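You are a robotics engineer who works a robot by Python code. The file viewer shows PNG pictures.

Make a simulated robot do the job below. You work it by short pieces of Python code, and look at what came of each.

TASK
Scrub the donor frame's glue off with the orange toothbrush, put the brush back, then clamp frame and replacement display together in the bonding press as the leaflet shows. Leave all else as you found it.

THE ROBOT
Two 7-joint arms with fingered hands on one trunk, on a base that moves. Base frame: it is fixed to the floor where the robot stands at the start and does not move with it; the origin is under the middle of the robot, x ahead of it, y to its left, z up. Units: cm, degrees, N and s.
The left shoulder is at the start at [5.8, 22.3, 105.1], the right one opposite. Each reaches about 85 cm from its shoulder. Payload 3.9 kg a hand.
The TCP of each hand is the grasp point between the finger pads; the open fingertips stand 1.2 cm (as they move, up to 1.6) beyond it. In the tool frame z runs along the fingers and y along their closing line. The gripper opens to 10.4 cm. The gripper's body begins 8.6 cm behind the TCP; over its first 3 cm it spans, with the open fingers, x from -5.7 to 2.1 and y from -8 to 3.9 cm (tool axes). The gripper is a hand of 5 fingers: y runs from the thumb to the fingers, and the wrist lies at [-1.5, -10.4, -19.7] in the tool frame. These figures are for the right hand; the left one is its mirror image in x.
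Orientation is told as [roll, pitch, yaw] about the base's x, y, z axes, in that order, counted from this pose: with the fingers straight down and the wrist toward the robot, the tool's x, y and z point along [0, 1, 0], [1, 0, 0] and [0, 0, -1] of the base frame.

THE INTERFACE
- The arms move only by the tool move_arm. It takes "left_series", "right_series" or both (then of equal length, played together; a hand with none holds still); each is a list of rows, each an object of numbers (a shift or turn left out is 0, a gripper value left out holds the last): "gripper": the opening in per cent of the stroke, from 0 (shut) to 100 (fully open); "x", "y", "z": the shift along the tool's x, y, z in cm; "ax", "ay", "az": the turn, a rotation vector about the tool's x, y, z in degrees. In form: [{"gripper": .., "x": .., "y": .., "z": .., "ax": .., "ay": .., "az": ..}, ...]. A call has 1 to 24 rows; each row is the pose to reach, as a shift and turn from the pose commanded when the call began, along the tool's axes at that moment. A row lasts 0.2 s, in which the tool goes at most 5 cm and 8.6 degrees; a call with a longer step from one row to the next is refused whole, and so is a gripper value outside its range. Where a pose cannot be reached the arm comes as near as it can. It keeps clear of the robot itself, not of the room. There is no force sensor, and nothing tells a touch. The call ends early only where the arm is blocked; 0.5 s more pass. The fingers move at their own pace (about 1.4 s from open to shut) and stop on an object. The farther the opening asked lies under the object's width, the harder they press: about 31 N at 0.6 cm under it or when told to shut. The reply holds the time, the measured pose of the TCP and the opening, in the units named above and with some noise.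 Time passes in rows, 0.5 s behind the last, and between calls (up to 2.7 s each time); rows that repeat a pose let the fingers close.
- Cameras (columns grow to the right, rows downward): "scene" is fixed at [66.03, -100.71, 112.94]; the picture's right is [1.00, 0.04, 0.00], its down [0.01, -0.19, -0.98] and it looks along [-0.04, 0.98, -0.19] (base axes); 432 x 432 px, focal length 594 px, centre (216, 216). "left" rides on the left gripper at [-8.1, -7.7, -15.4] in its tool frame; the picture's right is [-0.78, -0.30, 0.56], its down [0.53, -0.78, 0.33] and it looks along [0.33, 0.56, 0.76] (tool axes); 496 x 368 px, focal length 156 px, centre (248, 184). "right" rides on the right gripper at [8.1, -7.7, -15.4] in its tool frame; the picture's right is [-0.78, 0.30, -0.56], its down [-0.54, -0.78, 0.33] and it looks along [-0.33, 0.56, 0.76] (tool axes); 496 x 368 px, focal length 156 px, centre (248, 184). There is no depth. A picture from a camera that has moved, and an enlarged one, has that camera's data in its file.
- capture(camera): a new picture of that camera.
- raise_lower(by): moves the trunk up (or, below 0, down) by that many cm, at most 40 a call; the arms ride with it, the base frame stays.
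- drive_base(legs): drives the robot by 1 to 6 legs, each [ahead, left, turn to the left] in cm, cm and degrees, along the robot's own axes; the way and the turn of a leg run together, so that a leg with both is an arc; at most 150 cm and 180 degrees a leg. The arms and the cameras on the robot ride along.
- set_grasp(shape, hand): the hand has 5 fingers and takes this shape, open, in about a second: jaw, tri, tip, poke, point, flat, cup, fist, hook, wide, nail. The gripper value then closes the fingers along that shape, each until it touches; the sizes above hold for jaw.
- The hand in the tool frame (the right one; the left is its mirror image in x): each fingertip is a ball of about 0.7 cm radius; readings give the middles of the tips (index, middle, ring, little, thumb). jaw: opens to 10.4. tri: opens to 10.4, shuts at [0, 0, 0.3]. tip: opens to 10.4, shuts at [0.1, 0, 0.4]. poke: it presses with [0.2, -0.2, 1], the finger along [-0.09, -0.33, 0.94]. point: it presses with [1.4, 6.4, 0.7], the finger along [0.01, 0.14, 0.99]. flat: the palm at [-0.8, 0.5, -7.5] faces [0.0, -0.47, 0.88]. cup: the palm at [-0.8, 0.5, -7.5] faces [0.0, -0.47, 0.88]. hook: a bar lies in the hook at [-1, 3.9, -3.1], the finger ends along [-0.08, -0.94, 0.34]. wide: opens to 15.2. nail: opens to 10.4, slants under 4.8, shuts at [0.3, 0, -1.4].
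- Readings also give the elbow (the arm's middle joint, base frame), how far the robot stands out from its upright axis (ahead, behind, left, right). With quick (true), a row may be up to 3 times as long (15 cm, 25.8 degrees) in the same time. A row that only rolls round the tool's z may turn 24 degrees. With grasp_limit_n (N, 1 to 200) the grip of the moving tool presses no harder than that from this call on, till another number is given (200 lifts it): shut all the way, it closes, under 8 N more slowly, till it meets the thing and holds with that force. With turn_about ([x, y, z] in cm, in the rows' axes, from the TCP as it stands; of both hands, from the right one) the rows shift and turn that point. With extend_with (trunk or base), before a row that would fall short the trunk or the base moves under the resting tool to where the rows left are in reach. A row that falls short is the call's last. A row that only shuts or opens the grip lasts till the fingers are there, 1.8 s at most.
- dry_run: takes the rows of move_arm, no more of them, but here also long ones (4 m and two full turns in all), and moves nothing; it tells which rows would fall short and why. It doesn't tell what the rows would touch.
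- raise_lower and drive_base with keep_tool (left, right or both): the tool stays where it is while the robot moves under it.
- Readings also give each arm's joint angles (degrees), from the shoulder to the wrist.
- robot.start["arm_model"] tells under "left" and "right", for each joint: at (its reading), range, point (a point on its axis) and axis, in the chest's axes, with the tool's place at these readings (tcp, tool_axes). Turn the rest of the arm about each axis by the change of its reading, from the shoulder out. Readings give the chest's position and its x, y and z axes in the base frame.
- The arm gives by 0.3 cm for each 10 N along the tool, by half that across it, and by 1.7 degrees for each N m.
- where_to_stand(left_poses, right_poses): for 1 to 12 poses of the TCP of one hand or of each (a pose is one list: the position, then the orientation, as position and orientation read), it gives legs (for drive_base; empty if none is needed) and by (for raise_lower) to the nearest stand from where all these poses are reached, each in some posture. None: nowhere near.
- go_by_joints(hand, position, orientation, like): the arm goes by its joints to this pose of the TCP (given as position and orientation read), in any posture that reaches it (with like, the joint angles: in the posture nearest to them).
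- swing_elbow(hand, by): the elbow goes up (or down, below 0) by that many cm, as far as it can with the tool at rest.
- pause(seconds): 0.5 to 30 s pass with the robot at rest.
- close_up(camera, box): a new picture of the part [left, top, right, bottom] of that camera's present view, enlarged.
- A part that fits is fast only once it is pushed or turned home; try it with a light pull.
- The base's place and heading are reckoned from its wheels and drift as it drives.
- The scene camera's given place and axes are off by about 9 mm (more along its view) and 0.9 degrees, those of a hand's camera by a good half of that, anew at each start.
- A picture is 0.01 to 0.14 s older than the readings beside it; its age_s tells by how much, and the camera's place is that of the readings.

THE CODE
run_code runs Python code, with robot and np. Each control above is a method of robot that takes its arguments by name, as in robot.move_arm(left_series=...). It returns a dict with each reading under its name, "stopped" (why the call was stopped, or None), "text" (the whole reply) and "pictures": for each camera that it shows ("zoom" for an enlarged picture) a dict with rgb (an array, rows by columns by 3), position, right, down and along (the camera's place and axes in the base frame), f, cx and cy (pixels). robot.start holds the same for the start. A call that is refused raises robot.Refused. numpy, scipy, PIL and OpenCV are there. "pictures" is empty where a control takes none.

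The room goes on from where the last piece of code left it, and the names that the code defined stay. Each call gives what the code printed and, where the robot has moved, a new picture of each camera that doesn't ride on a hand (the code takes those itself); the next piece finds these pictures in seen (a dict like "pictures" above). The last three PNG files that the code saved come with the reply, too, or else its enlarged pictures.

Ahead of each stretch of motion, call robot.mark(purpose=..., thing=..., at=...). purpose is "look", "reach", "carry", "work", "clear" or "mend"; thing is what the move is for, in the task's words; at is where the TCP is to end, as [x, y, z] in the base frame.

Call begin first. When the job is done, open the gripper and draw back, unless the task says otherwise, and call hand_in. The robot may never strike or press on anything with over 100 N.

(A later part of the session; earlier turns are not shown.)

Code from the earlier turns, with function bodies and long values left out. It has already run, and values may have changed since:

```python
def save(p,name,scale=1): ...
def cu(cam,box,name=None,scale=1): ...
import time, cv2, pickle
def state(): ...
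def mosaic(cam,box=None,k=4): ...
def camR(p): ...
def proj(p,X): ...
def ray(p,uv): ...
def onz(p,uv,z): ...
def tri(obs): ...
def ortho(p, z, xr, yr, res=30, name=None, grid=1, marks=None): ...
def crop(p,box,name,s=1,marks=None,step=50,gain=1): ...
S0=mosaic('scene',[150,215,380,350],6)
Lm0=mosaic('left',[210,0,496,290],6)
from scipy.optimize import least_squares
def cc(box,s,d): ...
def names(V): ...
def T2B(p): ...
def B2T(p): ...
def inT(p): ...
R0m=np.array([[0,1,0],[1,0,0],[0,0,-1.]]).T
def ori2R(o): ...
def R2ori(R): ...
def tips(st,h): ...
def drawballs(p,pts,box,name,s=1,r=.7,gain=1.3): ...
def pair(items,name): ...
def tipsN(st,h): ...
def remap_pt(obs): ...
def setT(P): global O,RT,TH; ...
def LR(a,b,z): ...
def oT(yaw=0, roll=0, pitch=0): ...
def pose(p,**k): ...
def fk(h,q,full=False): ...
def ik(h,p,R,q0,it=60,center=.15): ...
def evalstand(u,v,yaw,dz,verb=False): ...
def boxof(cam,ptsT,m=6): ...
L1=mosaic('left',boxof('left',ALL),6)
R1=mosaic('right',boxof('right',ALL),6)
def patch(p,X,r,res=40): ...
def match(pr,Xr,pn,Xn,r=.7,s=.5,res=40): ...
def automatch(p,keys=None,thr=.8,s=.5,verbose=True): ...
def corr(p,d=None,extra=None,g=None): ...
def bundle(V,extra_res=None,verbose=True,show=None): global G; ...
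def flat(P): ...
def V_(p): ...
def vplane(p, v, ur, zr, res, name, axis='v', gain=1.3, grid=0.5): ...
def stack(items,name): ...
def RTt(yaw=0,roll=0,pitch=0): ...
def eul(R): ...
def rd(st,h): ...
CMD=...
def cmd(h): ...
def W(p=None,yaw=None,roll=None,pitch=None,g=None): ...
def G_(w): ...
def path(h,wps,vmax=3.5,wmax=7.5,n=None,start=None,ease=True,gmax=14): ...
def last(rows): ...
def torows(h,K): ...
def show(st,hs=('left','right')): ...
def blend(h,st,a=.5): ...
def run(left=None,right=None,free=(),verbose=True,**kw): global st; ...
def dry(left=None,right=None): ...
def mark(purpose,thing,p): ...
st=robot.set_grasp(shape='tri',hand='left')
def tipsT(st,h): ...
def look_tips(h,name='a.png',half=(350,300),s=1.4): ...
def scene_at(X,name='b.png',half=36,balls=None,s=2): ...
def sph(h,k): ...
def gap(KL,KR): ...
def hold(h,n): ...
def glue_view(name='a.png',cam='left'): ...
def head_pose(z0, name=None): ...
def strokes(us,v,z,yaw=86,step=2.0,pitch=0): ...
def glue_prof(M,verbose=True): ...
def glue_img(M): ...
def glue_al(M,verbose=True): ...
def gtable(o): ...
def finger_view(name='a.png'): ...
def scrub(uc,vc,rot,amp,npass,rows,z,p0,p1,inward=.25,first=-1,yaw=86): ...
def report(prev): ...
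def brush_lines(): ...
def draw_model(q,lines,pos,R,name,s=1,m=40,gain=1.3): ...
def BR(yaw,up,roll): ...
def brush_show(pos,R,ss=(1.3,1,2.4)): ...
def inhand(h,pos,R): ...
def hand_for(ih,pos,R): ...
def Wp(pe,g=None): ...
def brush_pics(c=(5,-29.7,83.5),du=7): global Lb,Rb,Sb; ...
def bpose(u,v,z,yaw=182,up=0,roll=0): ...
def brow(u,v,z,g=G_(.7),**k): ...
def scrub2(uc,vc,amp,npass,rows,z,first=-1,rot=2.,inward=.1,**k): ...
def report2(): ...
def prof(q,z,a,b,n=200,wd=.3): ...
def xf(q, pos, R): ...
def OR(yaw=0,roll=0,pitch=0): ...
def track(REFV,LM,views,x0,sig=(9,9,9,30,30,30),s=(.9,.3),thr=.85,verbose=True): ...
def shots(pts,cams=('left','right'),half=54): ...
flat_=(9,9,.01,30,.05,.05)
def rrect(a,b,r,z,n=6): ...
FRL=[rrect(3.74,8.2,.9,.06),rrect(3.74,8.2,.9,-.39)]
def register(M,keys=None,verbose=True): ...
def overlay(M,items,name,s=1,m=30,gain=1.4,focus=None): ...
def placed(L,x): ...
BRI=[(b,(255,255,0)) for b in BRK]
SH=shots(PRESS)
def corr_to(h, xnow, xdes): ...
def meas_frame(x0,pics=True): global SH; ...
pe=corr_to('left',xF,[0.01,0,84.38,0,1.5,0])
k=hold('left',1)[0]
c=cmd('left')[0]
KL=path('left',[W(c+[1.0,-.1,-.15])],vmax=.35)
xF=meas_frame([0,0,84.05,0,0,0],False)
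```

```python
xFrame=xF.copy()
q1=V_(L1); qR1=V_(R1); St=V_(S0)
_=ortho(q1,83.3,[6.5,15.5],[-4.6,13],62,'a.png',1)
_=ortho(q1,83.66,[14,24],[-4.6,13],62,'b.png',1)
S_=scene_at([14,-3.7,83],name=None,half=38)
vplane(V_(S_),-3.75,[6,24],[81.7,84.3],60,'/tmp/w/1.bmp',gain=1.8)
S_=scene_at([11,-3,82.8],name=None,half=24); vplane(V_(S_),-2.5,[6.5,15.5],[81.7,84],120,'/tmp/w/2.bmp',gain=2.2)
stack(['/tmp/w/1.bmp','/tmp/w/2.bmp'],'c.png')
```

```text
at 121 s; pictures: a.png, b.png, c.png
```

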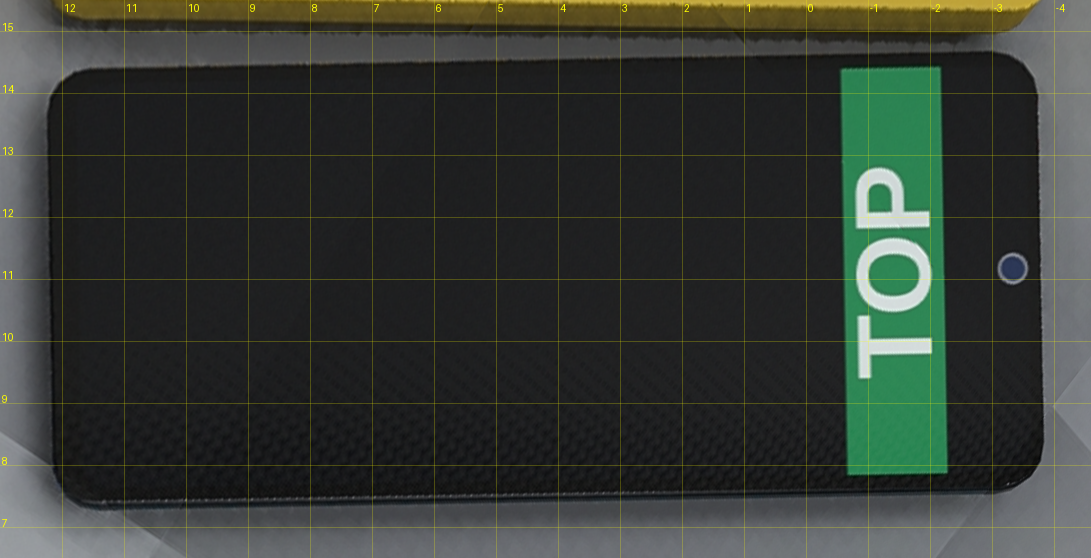

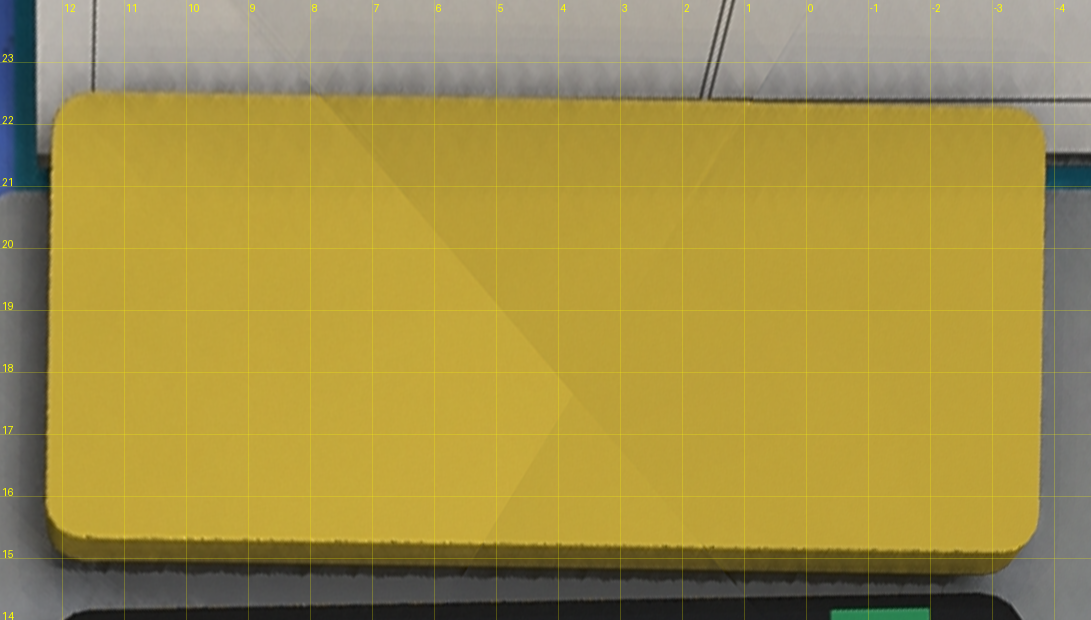

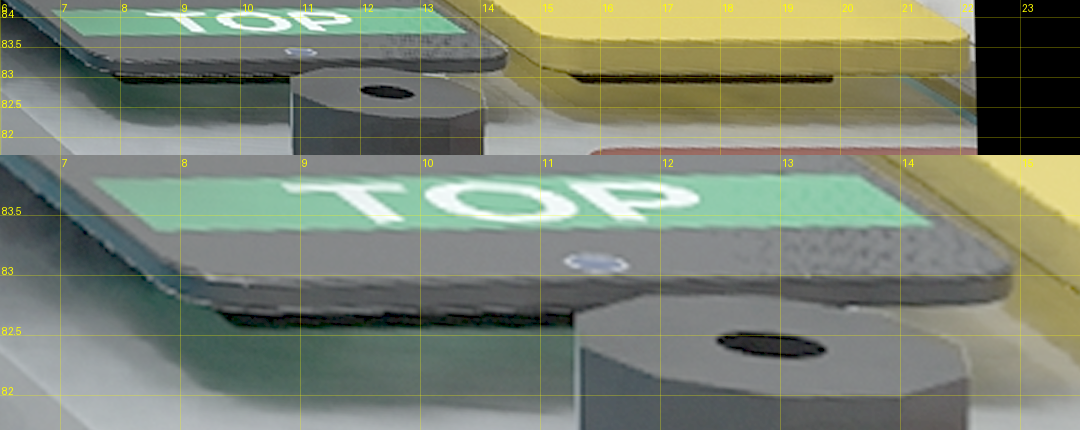

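```python
mark('reach','replacement display',[11.15,-5.2,84])
st=robot.set_grasp(shape='poke',hand='right'); print(st['right_fingertips'],st['right_width']); show(st)
CMD['right'][2]=100.
tt=tipsT(st,'right'); print(tt.round(2))
S_=scene_at(tt[0]+[0,0,2],name='b.png',half=40,balls=tt)
```

```text
[[0.15, 0.49, 0.33], [-0.9, -0.35, -4.23], [-2.54, -0.66, -5.08], [-3.72, -0.78, -5.48], [1.16, 0.02, -3.91]] 0.0
left T [ 0.97  0.01 84.8 ] ypr [-0.6  0.6  0.2] | err [ 0.06 -0.02  0.21] [-0.1 -0.2  0.2] w 8.3 q [96, 37, -87, 117, 52, -86, 79]
right T [  1.05 -24.09  96.21] ypr [20.  -0.1 -0.3] | err [ 0.01 -0.06  0.11] [-0.  -0.1 -0.1] w 0.0 q [111, 50, -83, 116, 76, -76, 49]
[[  1.46 -23.79  95.88]
 [  1.01 -25.05 100.44]
 [  1.27 -26.69 101.3 ]
 [  1.56 -27.84 101.7 ]
 [  0.65 -22.99 100.12]]
at 122 s; pictures: scene, b.png
```

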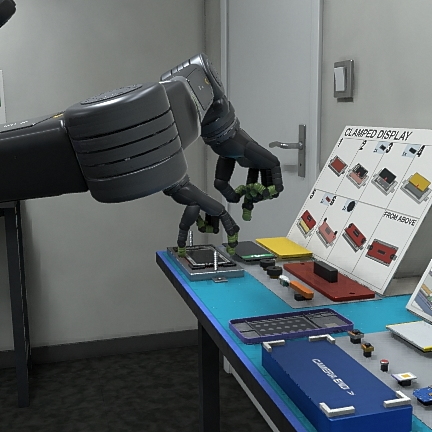

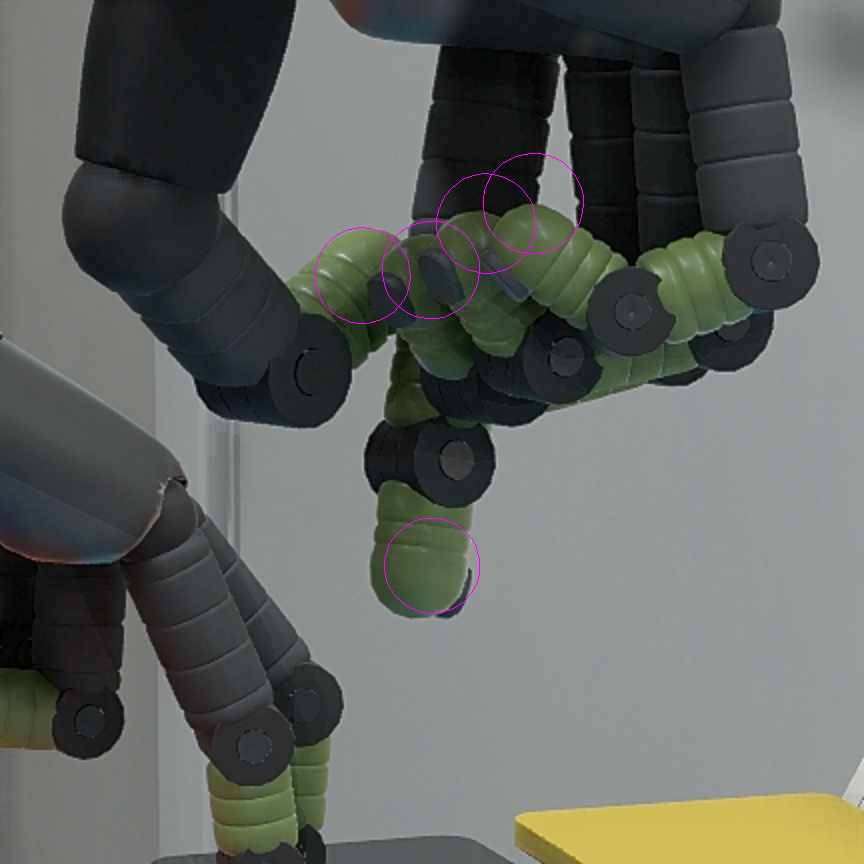

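```python
NOG={'right'}
_torows=torows
def torows(h,K):
    out=_torows(h,K)
    if h in NOG:
        for r in out: r.pop('gripper')
    return out
POKE=np.array([.15,.35,.35])
def pk(p,yaw): return np.array(p,float)-RTt(yaw)@POKE
c=cmd('left')[0]
KL=path('left',[W(c+[-.3,.3,2.2]),W([5,6,89],1,0,0),W([10.7,14,86.5],3,0,0,G_(8.0))])
KR=path('right',[W([7,-13,91],42,0,0),W(pk([11.6,-5.4,86.2],55),55),W(pk([11.6,-5.2,83.5],55))]); KR=hold('right',2)+KR
print(len(KL),len(KR),gap(KL,KR),gap(KL[-1:],[np.r_[pk([11.6,-.6,83.2],55),55,0,0,0]])); dry(left=KL,right=KR+[np.r_[pk([11.6,-.6,83.2],55),55,0,0,0]])
dry(right=[np.r_[pk([19,-5,83.4],y),y,0,0,0] for y in (30,45,55)])
```

```text
8 11 [ 9.3  9.1 10.2 10.4 10.8 11.4 11.8 10.5  8.2  7.2  7.3] [3.2]
every row is in reach
left fingertips at the last pose, as now bent (base frame): [[69.2, 32.4, 86.2], [68.5, 34.1, 86.3], [62.7, 33.6, 92.1], [62.2, 34.6, 92.8], [59.6, 29.7, 86.3]]
right fingertips at the last pose, as now bent (base frame): [[69.5, 18.1, 83.0], [70.2, 17.1, 87.7], [71.7, 16.2, 88.6], [72.8, 15.8, 89.0], [68.4, 17.9, 87.4]]
every row is in reach
right fingertips at the last pose, as now bent (base frame): [[77.9, 16.2, 83.2], [78.6, 15.2, 87.9], [80.1, 14.3, 88.8], [81.2, 13.9, 89.2], [76.8, 16.0, 87.6]]
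at 122 s; pictures: scene
```

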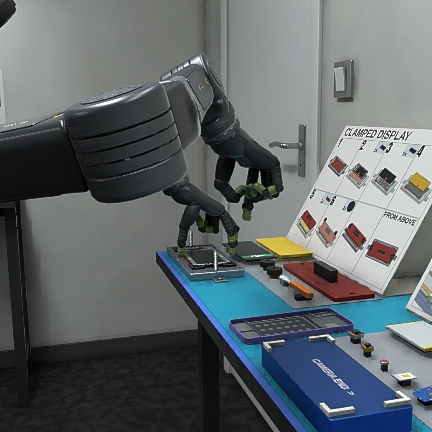

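```python
mark('reach','replacement display',KR[-1][:3])
run(left=KL,right=KR,free=('left','right')); print(st['right_fingertips'])
DISP=[[u,v,83.3] for u in (5,23) for v in (-8,17)]
SH=shots(DISP); SH['scene']=scene_at([11,-2,83.5],name=None,half=36)
for c in ('left','right'): register(SH[c])
p_,R_=rd(st,'right'); tp=p_+R_@POKE; print(tp.round(2))
for c,n,h_ in (('left','a',200),('right','b',260),('scene','c',216)):
    q=V_(SH[c]); cc_=proj(q,tp) if c!='scene' else np.array([216,216]); drawballs(q,[tp],[cc_[0]-h_,cc_[1]-h_,cc_[0]+h_,cc_[1]+h_],n+'.png',1.8)
```

```text
rows 11 t 125.5
left T [10.96 13.89 86.62] ypr [ 2.6 -0.3 -0.1] | err [ 0.26 -0.11  0.12] [-0.4 -0.3 -0.1] w 7.99 q [97, 49, -84, 97, 59, -71, 54]
right T [11.36 -5.82 83.99] ypr [55.  -0.1 -0. ] | err [-0.16 -0.25  0.14] [-0.  -0.1 -0. ] w 0.0 q [95, 17, -85, 73, 84, -55, 2]
[[0.22, 0.03, 0.28], [-0.9, -0.3, -4.7], [-2.46, -0.65, -5.49], [-3.71, -0.85, -6.24], [0.59, -0.32, -4.14]]
dcam [ 0.01 -0.06] 0.97; TOP [ 0.01 -0.05] 0.99
  E [-0.01  0.02 -0.01  0.04  0.03  0.01] res 0.1
dcam [0.   0.01] 0.96; TOP [ 0.01 -0.01] 1.00
  E [-0.   -0.    0.01 -0.    0.    0.  ] res 0.4
[11.44 -5.45 83.64]
at 125 s; pictures: scene, a.png, b.png, c.png
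```

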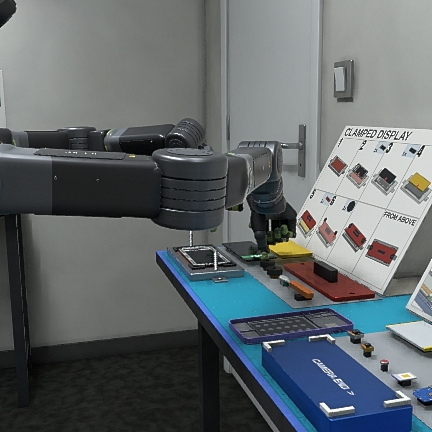

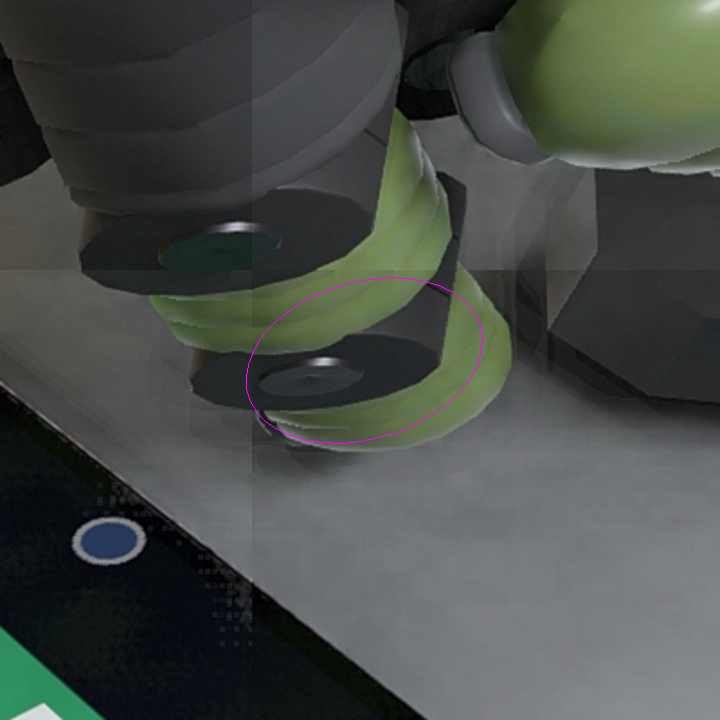

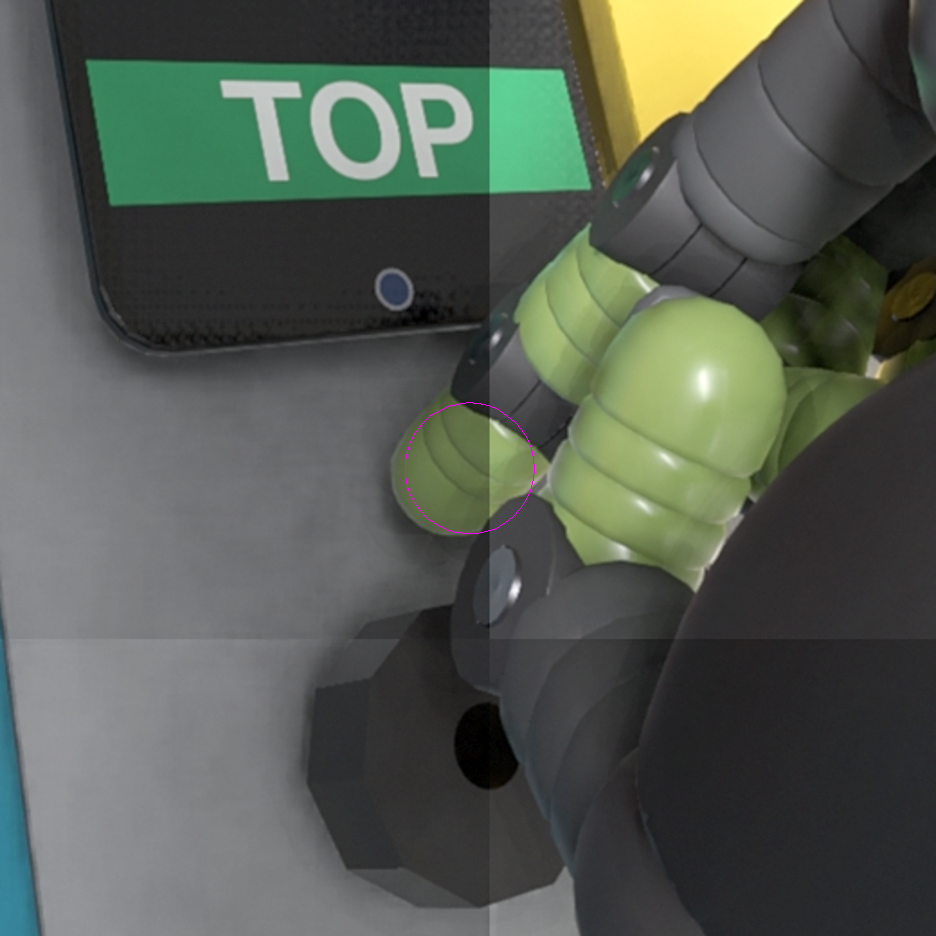

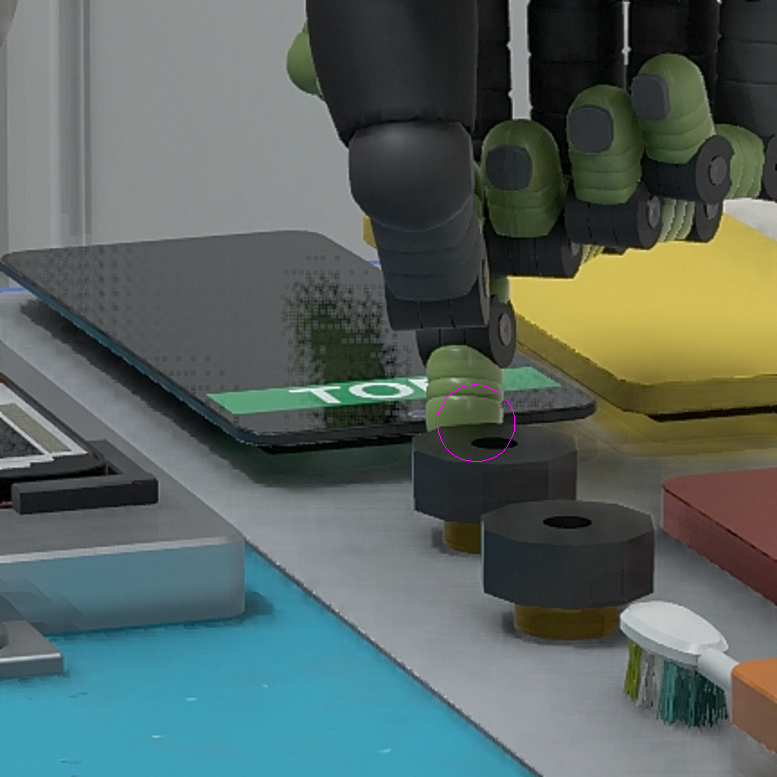

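```python
POKE=np.array([.2,.1,.3])
KR=path('right',[W(pk([11.65,-4.9,83.15],55)),W(pk([11.65,-3.5,83.12],55)),W(pk([11.65,-.65,83.12],55))],vmax=.8)
mark('work','replacement display',KR[-1][:3])
run(right=KR)
DC0=np.array([11.02,4.2,83.3]); DR0=OR(1.05)
DREF=xf(q1,DC0,DR0)
DLM=[((np.array([u,v,83.3])-DC0)@DR0,r) for u,v,r in [(11.17,-3.3,.32),(9.9,-1.4,.65),(11.1,-1.4,.65),(12.3,-1.4,.65),(8.15,-.85,.4),(8.15,-1.95,.4),(14.1,-.85,.4),(14.1,-1.9,.4)]]
DSL=[rrect(3.54,8.0,.8,0),rrect(3.54,8.0,.8,-.24)]
SH=shots(DISP); SH['scene']=scene_at([11,6,83.5],name=None,half=36)
xD=track(DREF,DLM,[V_(SH[c]) for c in SH],[11,8.1,83.3,3,0,0],flat_,s=(1.,.4))
for c,n,s in (('left','a',1),('right','b',1),('scene','c',2.2)): overlay(SH[c],placed(DSL,xD),n+'.png',s)
```

```text
rows 8 t 127.5
right T [12.15 -1.86 83.17] ypr [54.6 -0.8 -0.1] | err [ 0.39 -1.01 -0.25] [-0.4 -0.7 -0. ] w 0.0 q [95, 9, -85, 65, 82, -55, 2]
pose [11.   8.1 83.3  3.   0.   0. ] sd [ 9.    9.    0.01 30.    0.05  0.05] obs [] rms 0.0
at 128 s; pictures: scene, a.png, b.png, c.png
```

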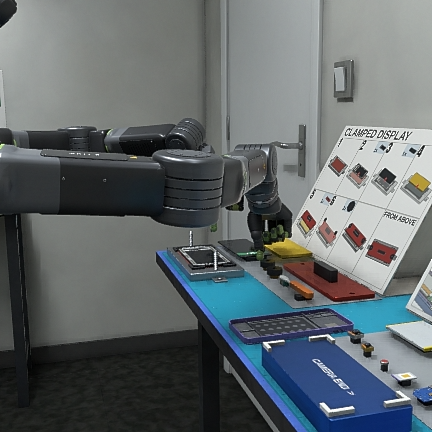

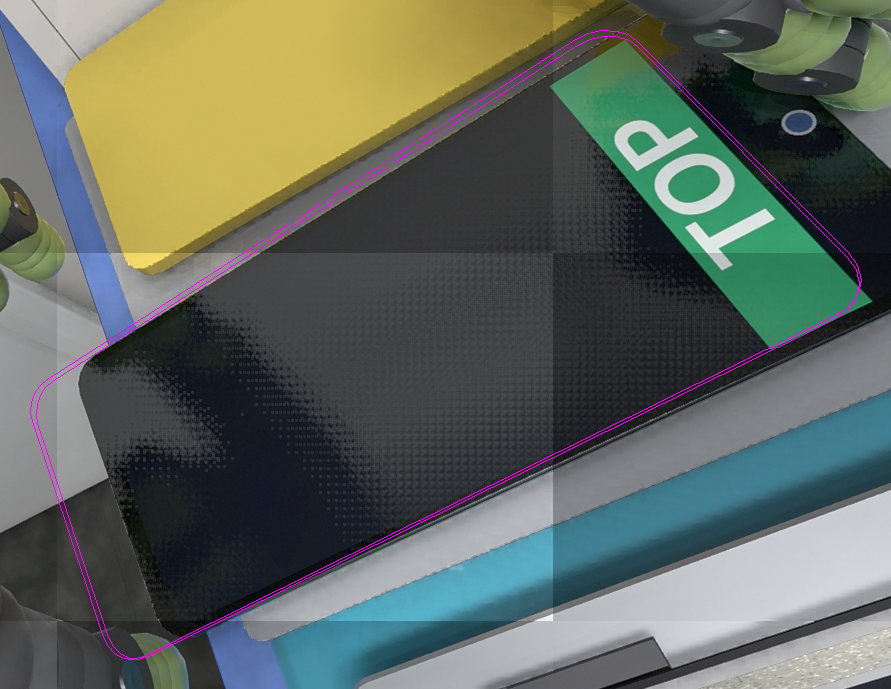

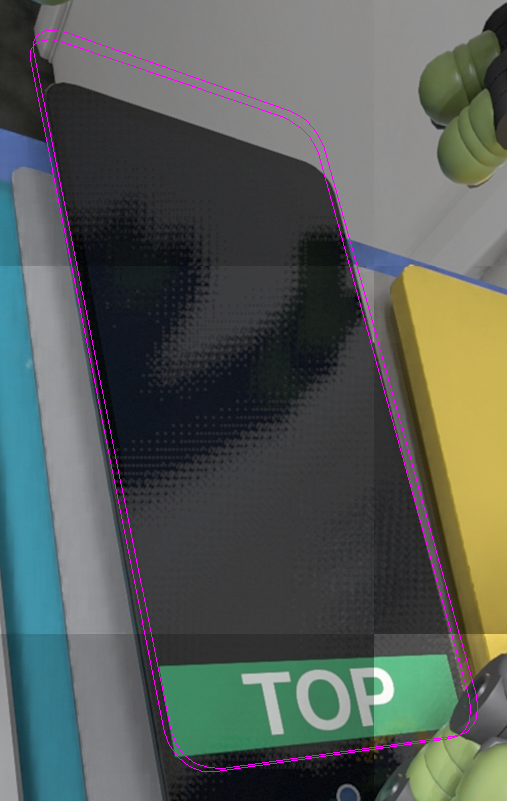

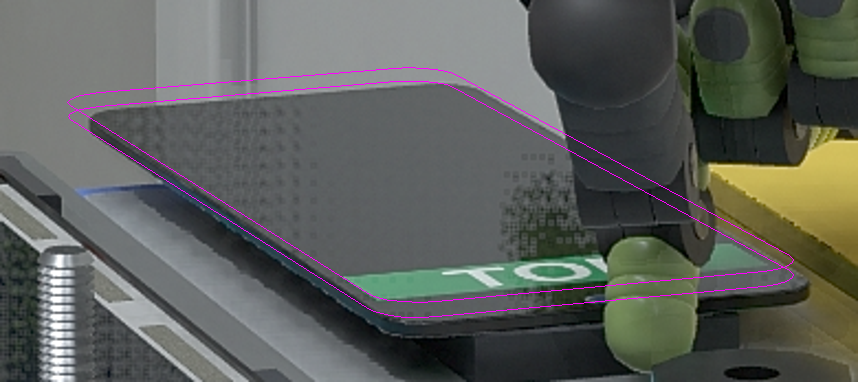

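```python
c=cmd('right')[0]
KR=[np.r_[11.9,-2.0,83.4,55,0,0,0],np.r_[11.8,-3.3,83.9,55,0,0,0]]
KR+=path('right',[W([10.5,-5,88]),W([3,-12,93],45)],start=last(KR))
mark('clear','replacement display',KR[-1][:3]); print(gap(hold('left',1),KR))
run(right=KR,free=('right',))
SH=shots(DISP); SH['scene']=scene_at([11,4,83.5],name=None,half=40)
for c in ('left','right'): register(SH[c],['nut1','nut2','ph1','ph2'])
xD=track(DREF,DLM,[V_(SH[c]) for c in SH],[10.7,6.45,83.3,3,0,0],flat_,s=(1.,.4))
for c,n,s in (('left','a',1),('right','b',1),('scene','c',2.2)): overlay(SH[c],placed(DSL,xD),n+'.png',s)
```

```text
[ 4.1  5.2  5.3  6.4  8.   7.9  8.6  9.9 10.4]
rows 9 t 129.9
right T [  3.19 -11.72  92.91] ypr [45.   0.2  0.2] | err [ 0.19  0.28 -0.09] [-0.   0.2  0.2] w 0.0 q [106, 33, -84, 102, 80, -65, 28]
nut1 [ 0.17 -0.09] 0.99; ph1 [ 0.15 -0.08] 0.97
  E [-0.16  0.02  0.    0.04  0.02 -0.02] res 0.8
nut1 [-0.1  -0.01] 0.99
pose [10.84  6.77 83.29  1.98  0.02  0.  ] sd [0.02 0.01 0.01 0.17 0.05 0.05] obs [(0, 0), (0, 1), (0, 2), (0, 3), (0, 4), (0, 5), (0, 6), (0, 7), (1, 0), (1, 1), (1, 2), (1, 3), (1, 4), (1, 5), (1, 6), (1, 7), (2, 1), (2, 2), (2, 3), (2, 4), (2, 5), (2, 6), (2, 7)] rms 0.027
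at 130 s; pictures: scene, a.png, b.png, c.png
```

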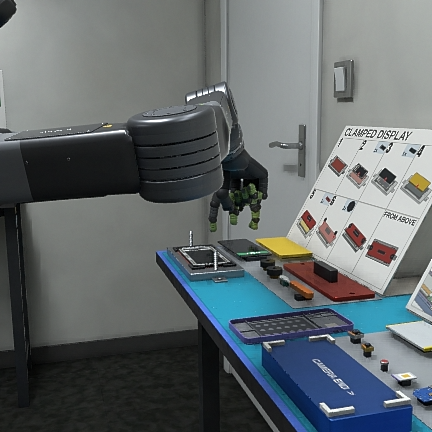

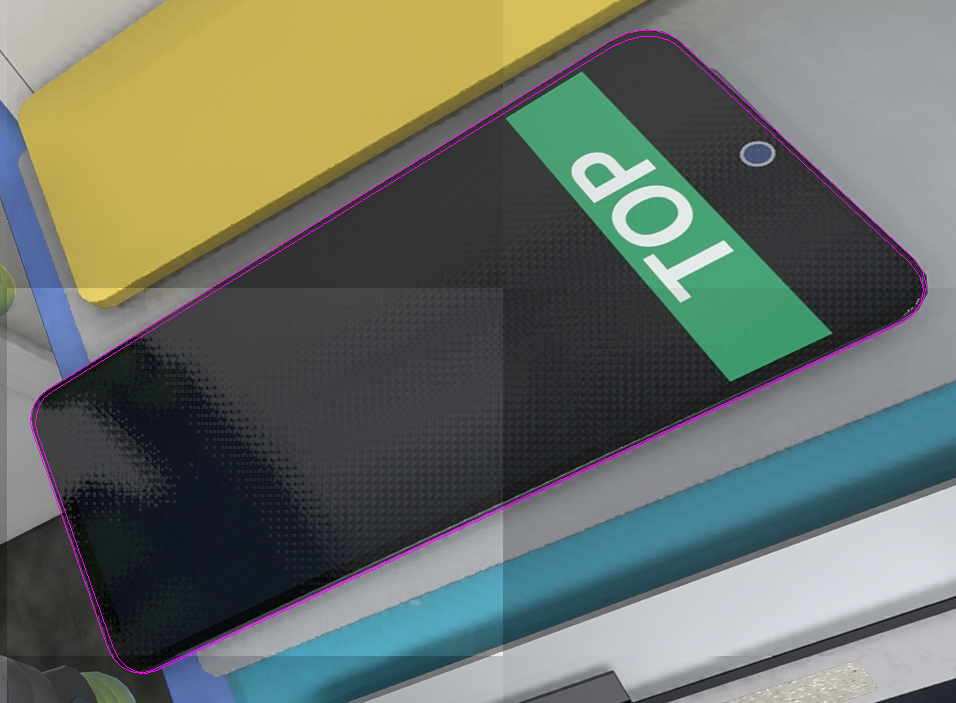

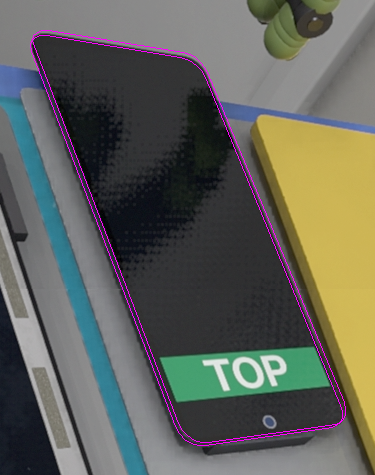

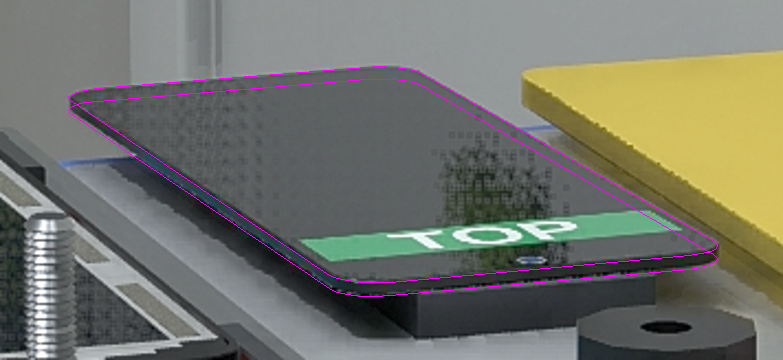

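```python
STATIC=['nut1','nut2','ph1','ph2']
KL=path('left',[W([10.5,13.5,84.65],2.3,0,-.6,G_(7.75))],vmax=1.2)
mark('reach','replacement display',[10.55,13.45,83.47])
run(left=KL); 
def local(h,x): return ((tipsT(st,h)[[0,1,4]]-x[:3])@OR(*x[3:])).round(2)
print(local('left',xD))
PDL=[rrect(3.58,8.0,.8,0),rrect(3.58,8.0,.8,-.6)]; xP=np.array([18.8,4.2,83.66,-.9,0,0])
SH=shots(DISP); SH['scene']=scene_at([11,12,84],name=None,half=36)
xDl=track(DREF,DLM,[V_(SH['left'])],xD,flat_,s=(.5,.3))
tt=tipsT(st,'left')[[0,1,4]]
q=V_(SH['right']); c=proj(q,tt.mean(0)); drawballs(q,tt,[c[0]-260,c[1]-160,c[0]+260,c[1]+200],'b.png',2)
drawballs(V_(SH['scene']),tt,[0,0,432,432],'c.png',2)
_=ortho(V_(SH['left']),83.3,[4,19],[6,17],60,'a.png',1,marks=list(tt))
```

```text
rows 4 t 131.0
left T [10.65 13.52 84.69] ypr [ 2.6  0.  -0.7] | err [0.15 0.02 0.04] [ 0.3  0.  -0.1] w 7.93 q [95, 49, -84, 99, 56, -70, 57]
[[ 4.68  5.87  1.03]
 [ 4.63  7.71  1.04]
 [-4.69  6.72  1.03]]
pose [10.84  6.66 83.29  1.95  0.02 -0.  ] sd [0.02 0.01 0.01 0.17 0.05 0.05] obs [(0, 0), (0, 1), (0, 2), (0, 3), (0, 4), (0, 5), (0, 6), (0, 7)] rms 0.005
at 131 s; pictures: scene, b.png, c.png, a.png
```

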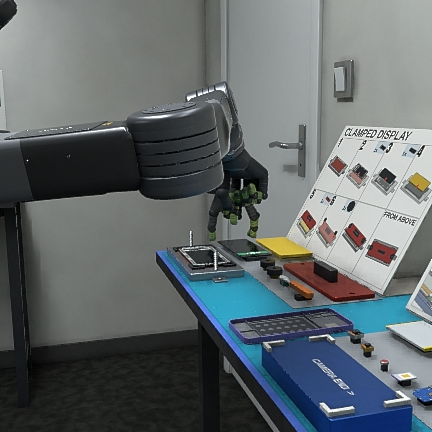

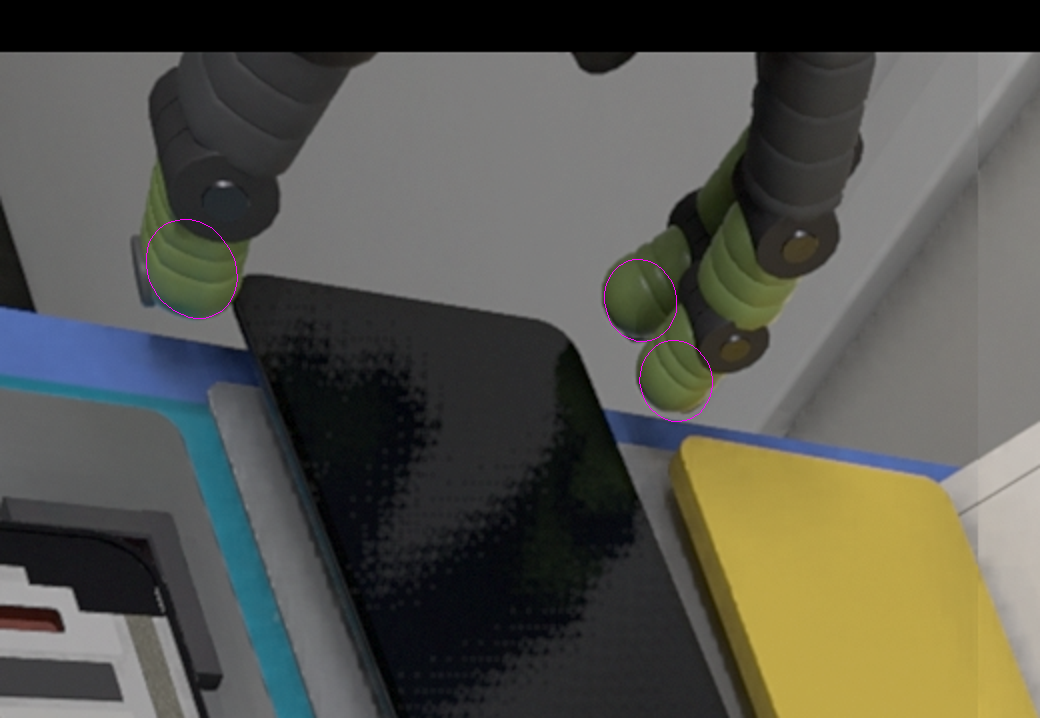

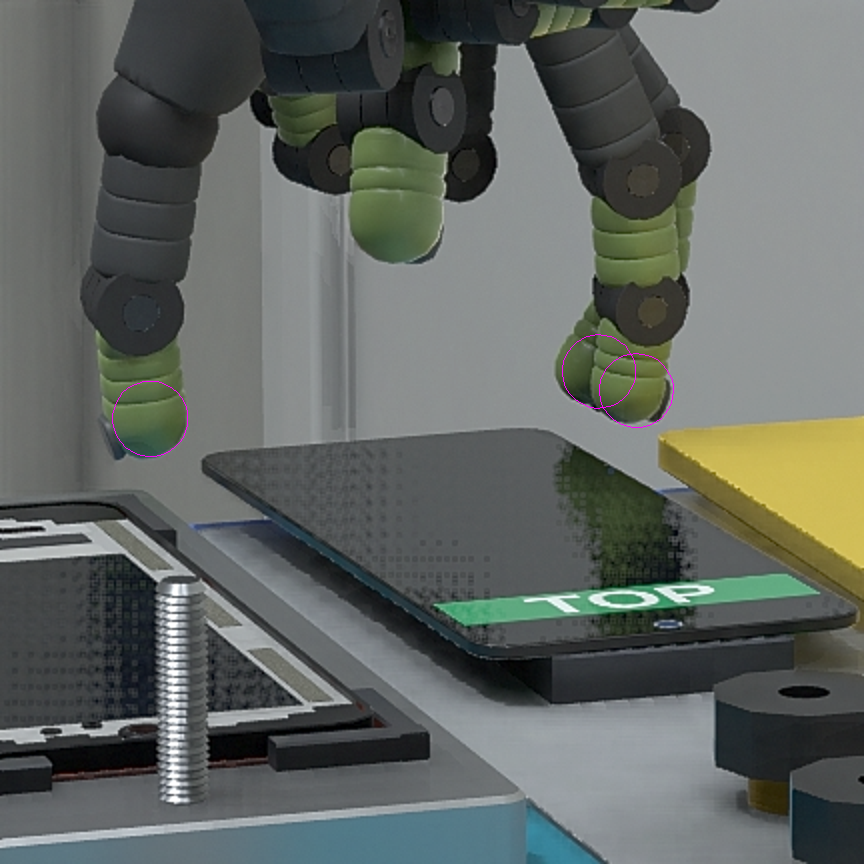

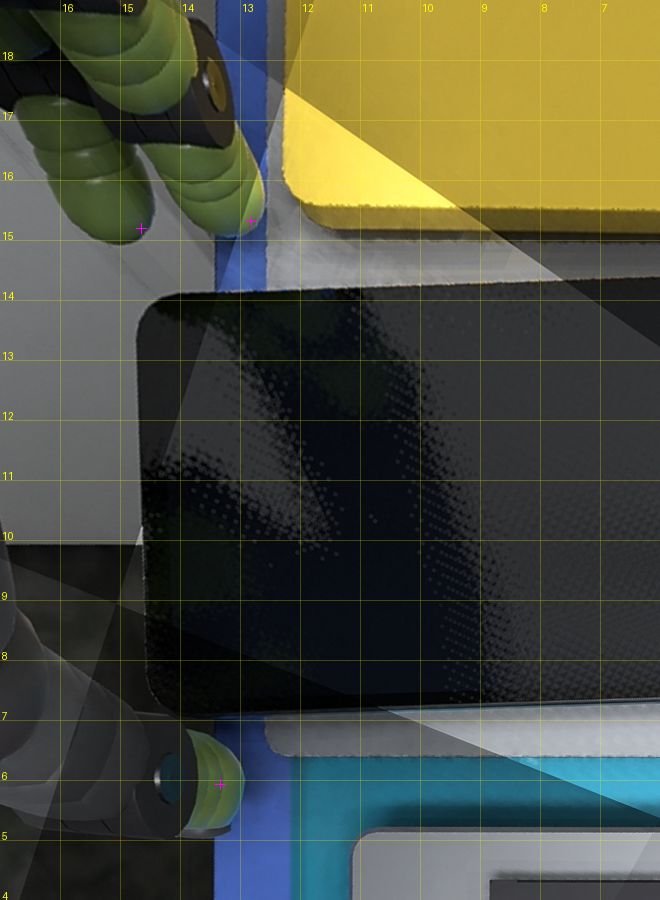

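```python
k=hold('left',1)[0]; k1=k+np.r_[-.25,-.45,-1.25,-.3,0,0,0]
KL=[k+np.r_[-.15,-.1,-.45,0,0,0,0],k+np.r_[-.25,-.25,-.95,-.2,0,0,0],k1,np.r_[k1[:6],G_(6.55)]]
run(left=KL,grasp_limit_n=16); print(st['left_fingertips'])
def meas_disp(x0,pts=DISP,keys=None,pics=True,half=40,s=(.6,.3)):
    global SH
    SH=shots(pts); SH['scene']=scene_at(np.array(x0[:3]),name=None,half=half)
    for c in ('left','right'):
        if c in SH: register(SH[c],keys,verbose=False)
    x=track(DREF,DLM,[V_(SH[c]) for c in SH],x0,(9,9,9,30,3,3),s=s)
    if pics:
        for c,n,s_ in (('left','a',1),('right','b',1.2),('scene','c',2.2)):
            if c in SH: overlay(SH[c],placed(DSL,x),n+'.png',s_)
    return x
xD=meas_disp(xD); print(local('left',xD))
```

```text
rows 4 t 133.3
left T [10.41 12.91 83.54] ypr [ 2.1  0.1 -0.6] | err [ 0.16 -0.14  0.14] [0.1 0.1 0. ] w 6.66 q [94, 48, -85, 100, 55, -69, 58]
[[-0.87, 4.02, 0.43], [0.96, 4.05, 0.35], [2.5, -0.63, -6.18], [3.68, -0.8, -6.64], [-0.05, -4.08, 0.33]]
pose [10.65  6.69 83.36  4.17  0.54 -0.17] sd [0.02 0.01 0.07 0.15 0.72 0.22] obs [(0, 0), (0, 1), (0, 2), (0, 3), (0, 4), (0, 5), (0, 6), (0, 7), (1, 0), (1, 1), (1, 2), (1, 3), (1, 4), (1, 5), (1, 6), (1, 7), (2, 1), (2, 2), (2, 3), (2, 4), (2, 5), (2, 6), (2, 7)] rms 0.013
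[[ 4.2   5.2  -0.28]
 [ 4.3   7.02 -0.21]
 [-3.86  6.31 -0.24]]
at 133 s; pictures: scene, a.png, b.png, c.png
```

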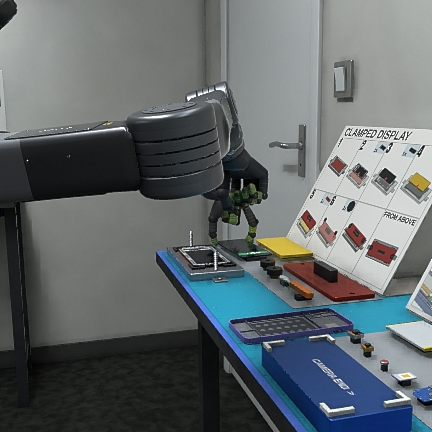

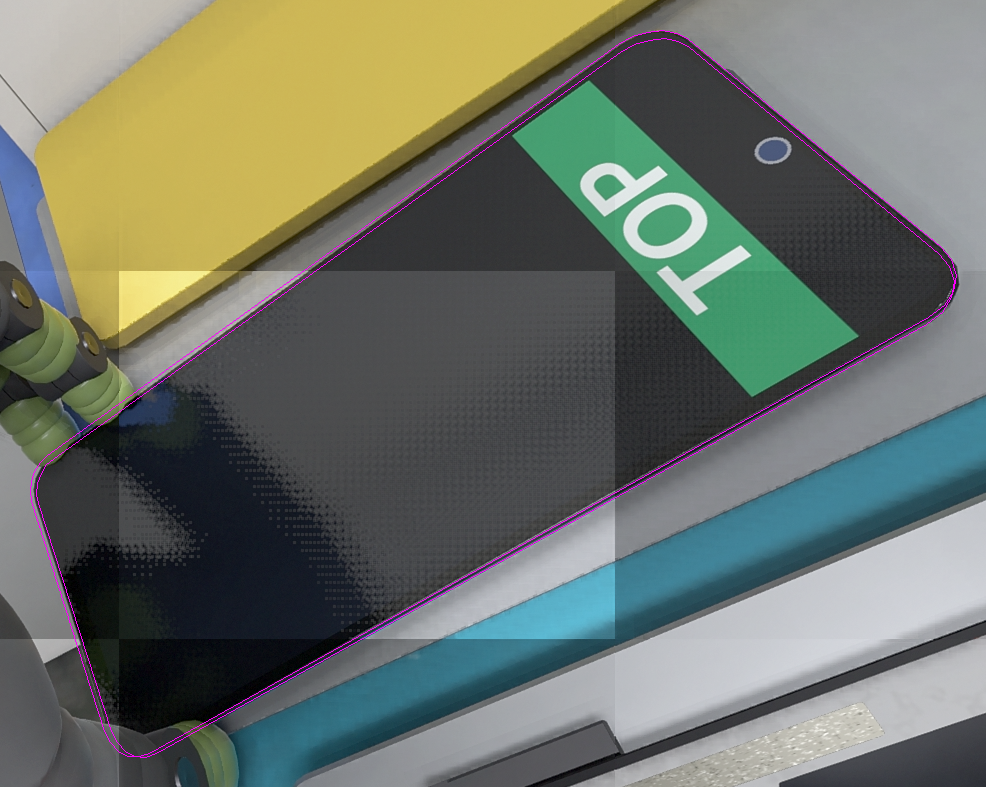

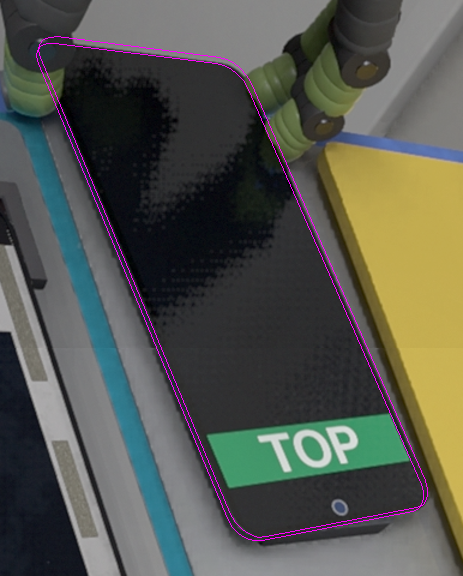

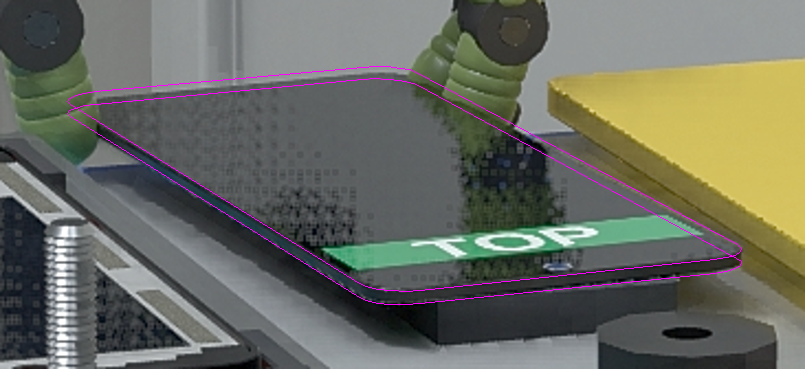

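```python
def outline_pts(a,b,r,step=.8):
    Pn=[]
    for v in np.arange(-b+r+.2,b-r-.1,step): Pn+=[([a,v],[1,0]),([-a,v],[-1,0])]
    for u in np.arange(-a+r+.2,a-r-.1,step): Pn+=[([u,b],[0,1]),([u,-b],[0,-1])]
    return [(np.array(p+[0.]),np.array(n+[0.])) for p,n in Pn]
def edge_obs(q,x,OP,th,chan,sr,minc):
    R=OR(*x[3:]); cam=R.T@(q['position']-x[:3]); out=[]; H,Wd=q['rgb'].shape[:2]
    for p,n in OP:
        pp=p-[0,0,th] if n@(cam-p)>0 else p.copy()
        t=np.linspace(-sr-.1,sr+.1,61); tg=np.array([-n[1],n[0],0]); acc=0; ok=True
        for o in (-.15,0,.15):
            uv=(proj(q,x[:3]+(pp+np.outer(t,n)+o*tg)@R.T)-.5).astype(np.float32)
            if uv.min()<0 or uv[:,0].max()>Wd-1 or uv[:,1].max()>H-1: ok=False; break
            acc=acc+cv2.remap(q['rgb'],uv[None,:,0],uv[None,:,1],cv2.INTER_LINEAR)[0].astype(float)/3
        if not ok: continue
        if ((acc[:,1]-acc[:,2]>18)&(acc[:,1]>acc[:,0]+4)).sum()>4: continue   # a green finger
        g=np.convolve(chan(acc),[1,1,1,0,-1,-1,-1],'same'); g[:5]=g[-5:]=0
        i=g.argmax()
        if g[i]<minc*3 or i<6 or i>54: continue
        w=np.clip(g[i-3:i+4]-g[i]*.5,0,None); ti=(w@t[i-3:i+4])/w.sum()
        out.append((pp,n,proj(q,x[:3]+R@(pp+ti*n)),ti))
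    return out
def track2(views,x0,REFV,LM,OP,th,chan,sig=(9,9,9,30,5,5),s=(.35,.2,.15),minc=14,verbose=True,eviews=None):
    x=np.array(x0,float); x0=x.copy()
    for sr in s:
        obs=[]; eo=[]
        for vi,q in enumerate(views):
            qo=xf(q,x[:3],OR(*x[3:]))
            for li,(X,r) in enumerate(LM):
                Y,sc=match(REFV,X,qo,X,r,max(sr,.3))
                if Y is not None and sc>.85: obs.append((vi,li,proj(qo,Y)))
            if eviews is None or vi in eviews: eo+=[(vi,)+e for e in edge_obs(q,x,OP,th,chan,sr,minc)]
        def f(x):
            R=OR(*x[3:]); r=[]
            for vi,li,uv in obs: r+=list((proj(views[vi],x[:3]+R@LM[li][0])-uv)*np.linalg.norm(x[:3]-views[vi]['position'])/views[vi]['f']/.025)
            for vi,pp,n,uv,ti in eo:
                a=proj(views[vi],x[:3]+np.array([pp,pp+.1*np.array([-n[1],n[0],0])])@R.T); d=a[1]-a[0]; d/=np.linalg.norm(d); e=uv-a[0]
                r.append((e[0]*d[1]-e[1]*d[0])*np.linalg.norm(x[:3]-views[vi]['position'])/views[vi]['f']/.03)
            return np.r_[r,(x-x0)/np.array(sig)]
        sol=least_squares(f,x,loss='cauchy'); x=sol.x
    if verbose:
        sd=np.sqrt(np.diag(np.linalg.pinv(sol.jac.T@sol.jac)))
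        print('pose',x.round(2),'sd',sd.round(2),'lm',len(obs),'edges',np.bincount([e[0] for e in eo],minlength=len(views)),'med',round(float(np.median(np.abs(sol.fun))*.03),3))
    return x
DOP=outline_pts(3.54,8.0,.8); POP=outline_pts(3.58,8.0,.8)
bright=lambda a:a.mean(1); notyellow=lambda a:-(np.minimum(a[:,0],a[:,1])-a[:,2])/(a.sum(1)+30)*300
# refine the display's reference pose from its outline
xr=track2([q1,qR1,V_(Lm0)],np.r_[DC0,1.05,0,0],DREF,[],DOP,.24,bright,flat_)
xp=track2([q1,qR1,V_(Lm0)],xP,DREF,[],POP,.6,notyellow,(9,9,.1,9,.05,.05))
old=[(DC0+DR0@X,r) for X,r in DLM]; DC0=xr[:3].copy(); DR0=OR(*xr[3:]); DREF=xf(q1,DC0,DR0); DLM=[((X-DC0)@DR0*[1,1,0],r) for X,r in old]; xP=xp
xD=track2([V_(SH[c]) for c in SH],[10.7,6.69,83.3,3.5,0,0],DREF,DLM,DOP,.24,bright)
ihD=inhand('left',xD[:3],OR(*xD[3:]))
k=hold('left',1)[0]; KL=[k+np.r_[0,0,z,0,0,0,0] for z in (.3,.8,1.4,2.0)]
mark('carry','replacement display',KL[-1][:3]); run(left=KL); print(st['left_fingertips'])
def pred(h,ih):
    p_,R_=rd(st,h); return np.r_[p_+R_@ih[0],eul(R_@ih[1]@R0m)]
def meas_disp(x0,pts=DISP,keys=None,pics=True,half=40,s=(.6,.3),eviews=None):
    global SH
    SH=shots(pts); SH['scene']=scene_at(np.array(x0[:3]),name=None,half=half)
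    for c in ('left','right'):
        if c in SH: register(SH[c],keys,verbose=False)
    Vs=[V_(SH[c]) for c in SH]
    x=track(DREF,DLM,Vs,x0,(9,9,9,3,2,3),s=s,verbose=False)
    x=track2(Vs,x,DREF,DLM,DOP,.24,bright,eviews=eviews)
    if pics:
        for c,n,s_ in (('left','a',1),('right','b',1.2),('scene','c',2.2)):
            if c in SH: overlay(SH[c],placed(DSL,x),n+'.png',s_)
    return x
print(pred('left',ihD).round(2)); xD=meas_disp(pred('left',ihD),s=(1.5,.5,.3))
```

```text
pose [11.06  4.18 83.24  1.04 -0.02  0.5 ] sd [0.01 0.01 0.01 0.07 0.06 0.13] lm 0 edges [48 22 36] med 0.009
pose [18.78  4.23 83.69 -1.26 -0.66 -0.48] sd [0.01 0.01 0.01 0.11 0.13 0.17] lm 0 edges [43  8 24] med 0.012
pose [10.66  6.71 83.29  4.1  -0.17  0.28] sd [0.01 0.01 0.01 0.07 0.09 0.15] lm 23 edges [46 18  5] med 0.011
rows 4 t 134.6
left T [10.25 12.9  85.43] ypr [ 2.1  0.1 -0.6] | err [-0.   -0.15  0.03] [0.1 0.1 0. ] w 6.69 q [95, 48, -83, 100, 57, -71, 57]
[[-0.87, 4.02, 0.43], [0.75, 3.97, 0.38], [2.56, -0.47, -6.52], [3.64, -0.58, -7.03], [0.04, -4.13, 0.23]]
[10.5   6.7  85.18  4.1  -0.17  0.28]
pose [10.51  6.77 84.42  3.86  7.36  0.62] sd [0.01 0.01 0.01 0.09 0.08 0.16] lm 24 edges [46 11 19] med 0.016
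at 135 s; pictures: scene, a.png, b.png, c.png
```

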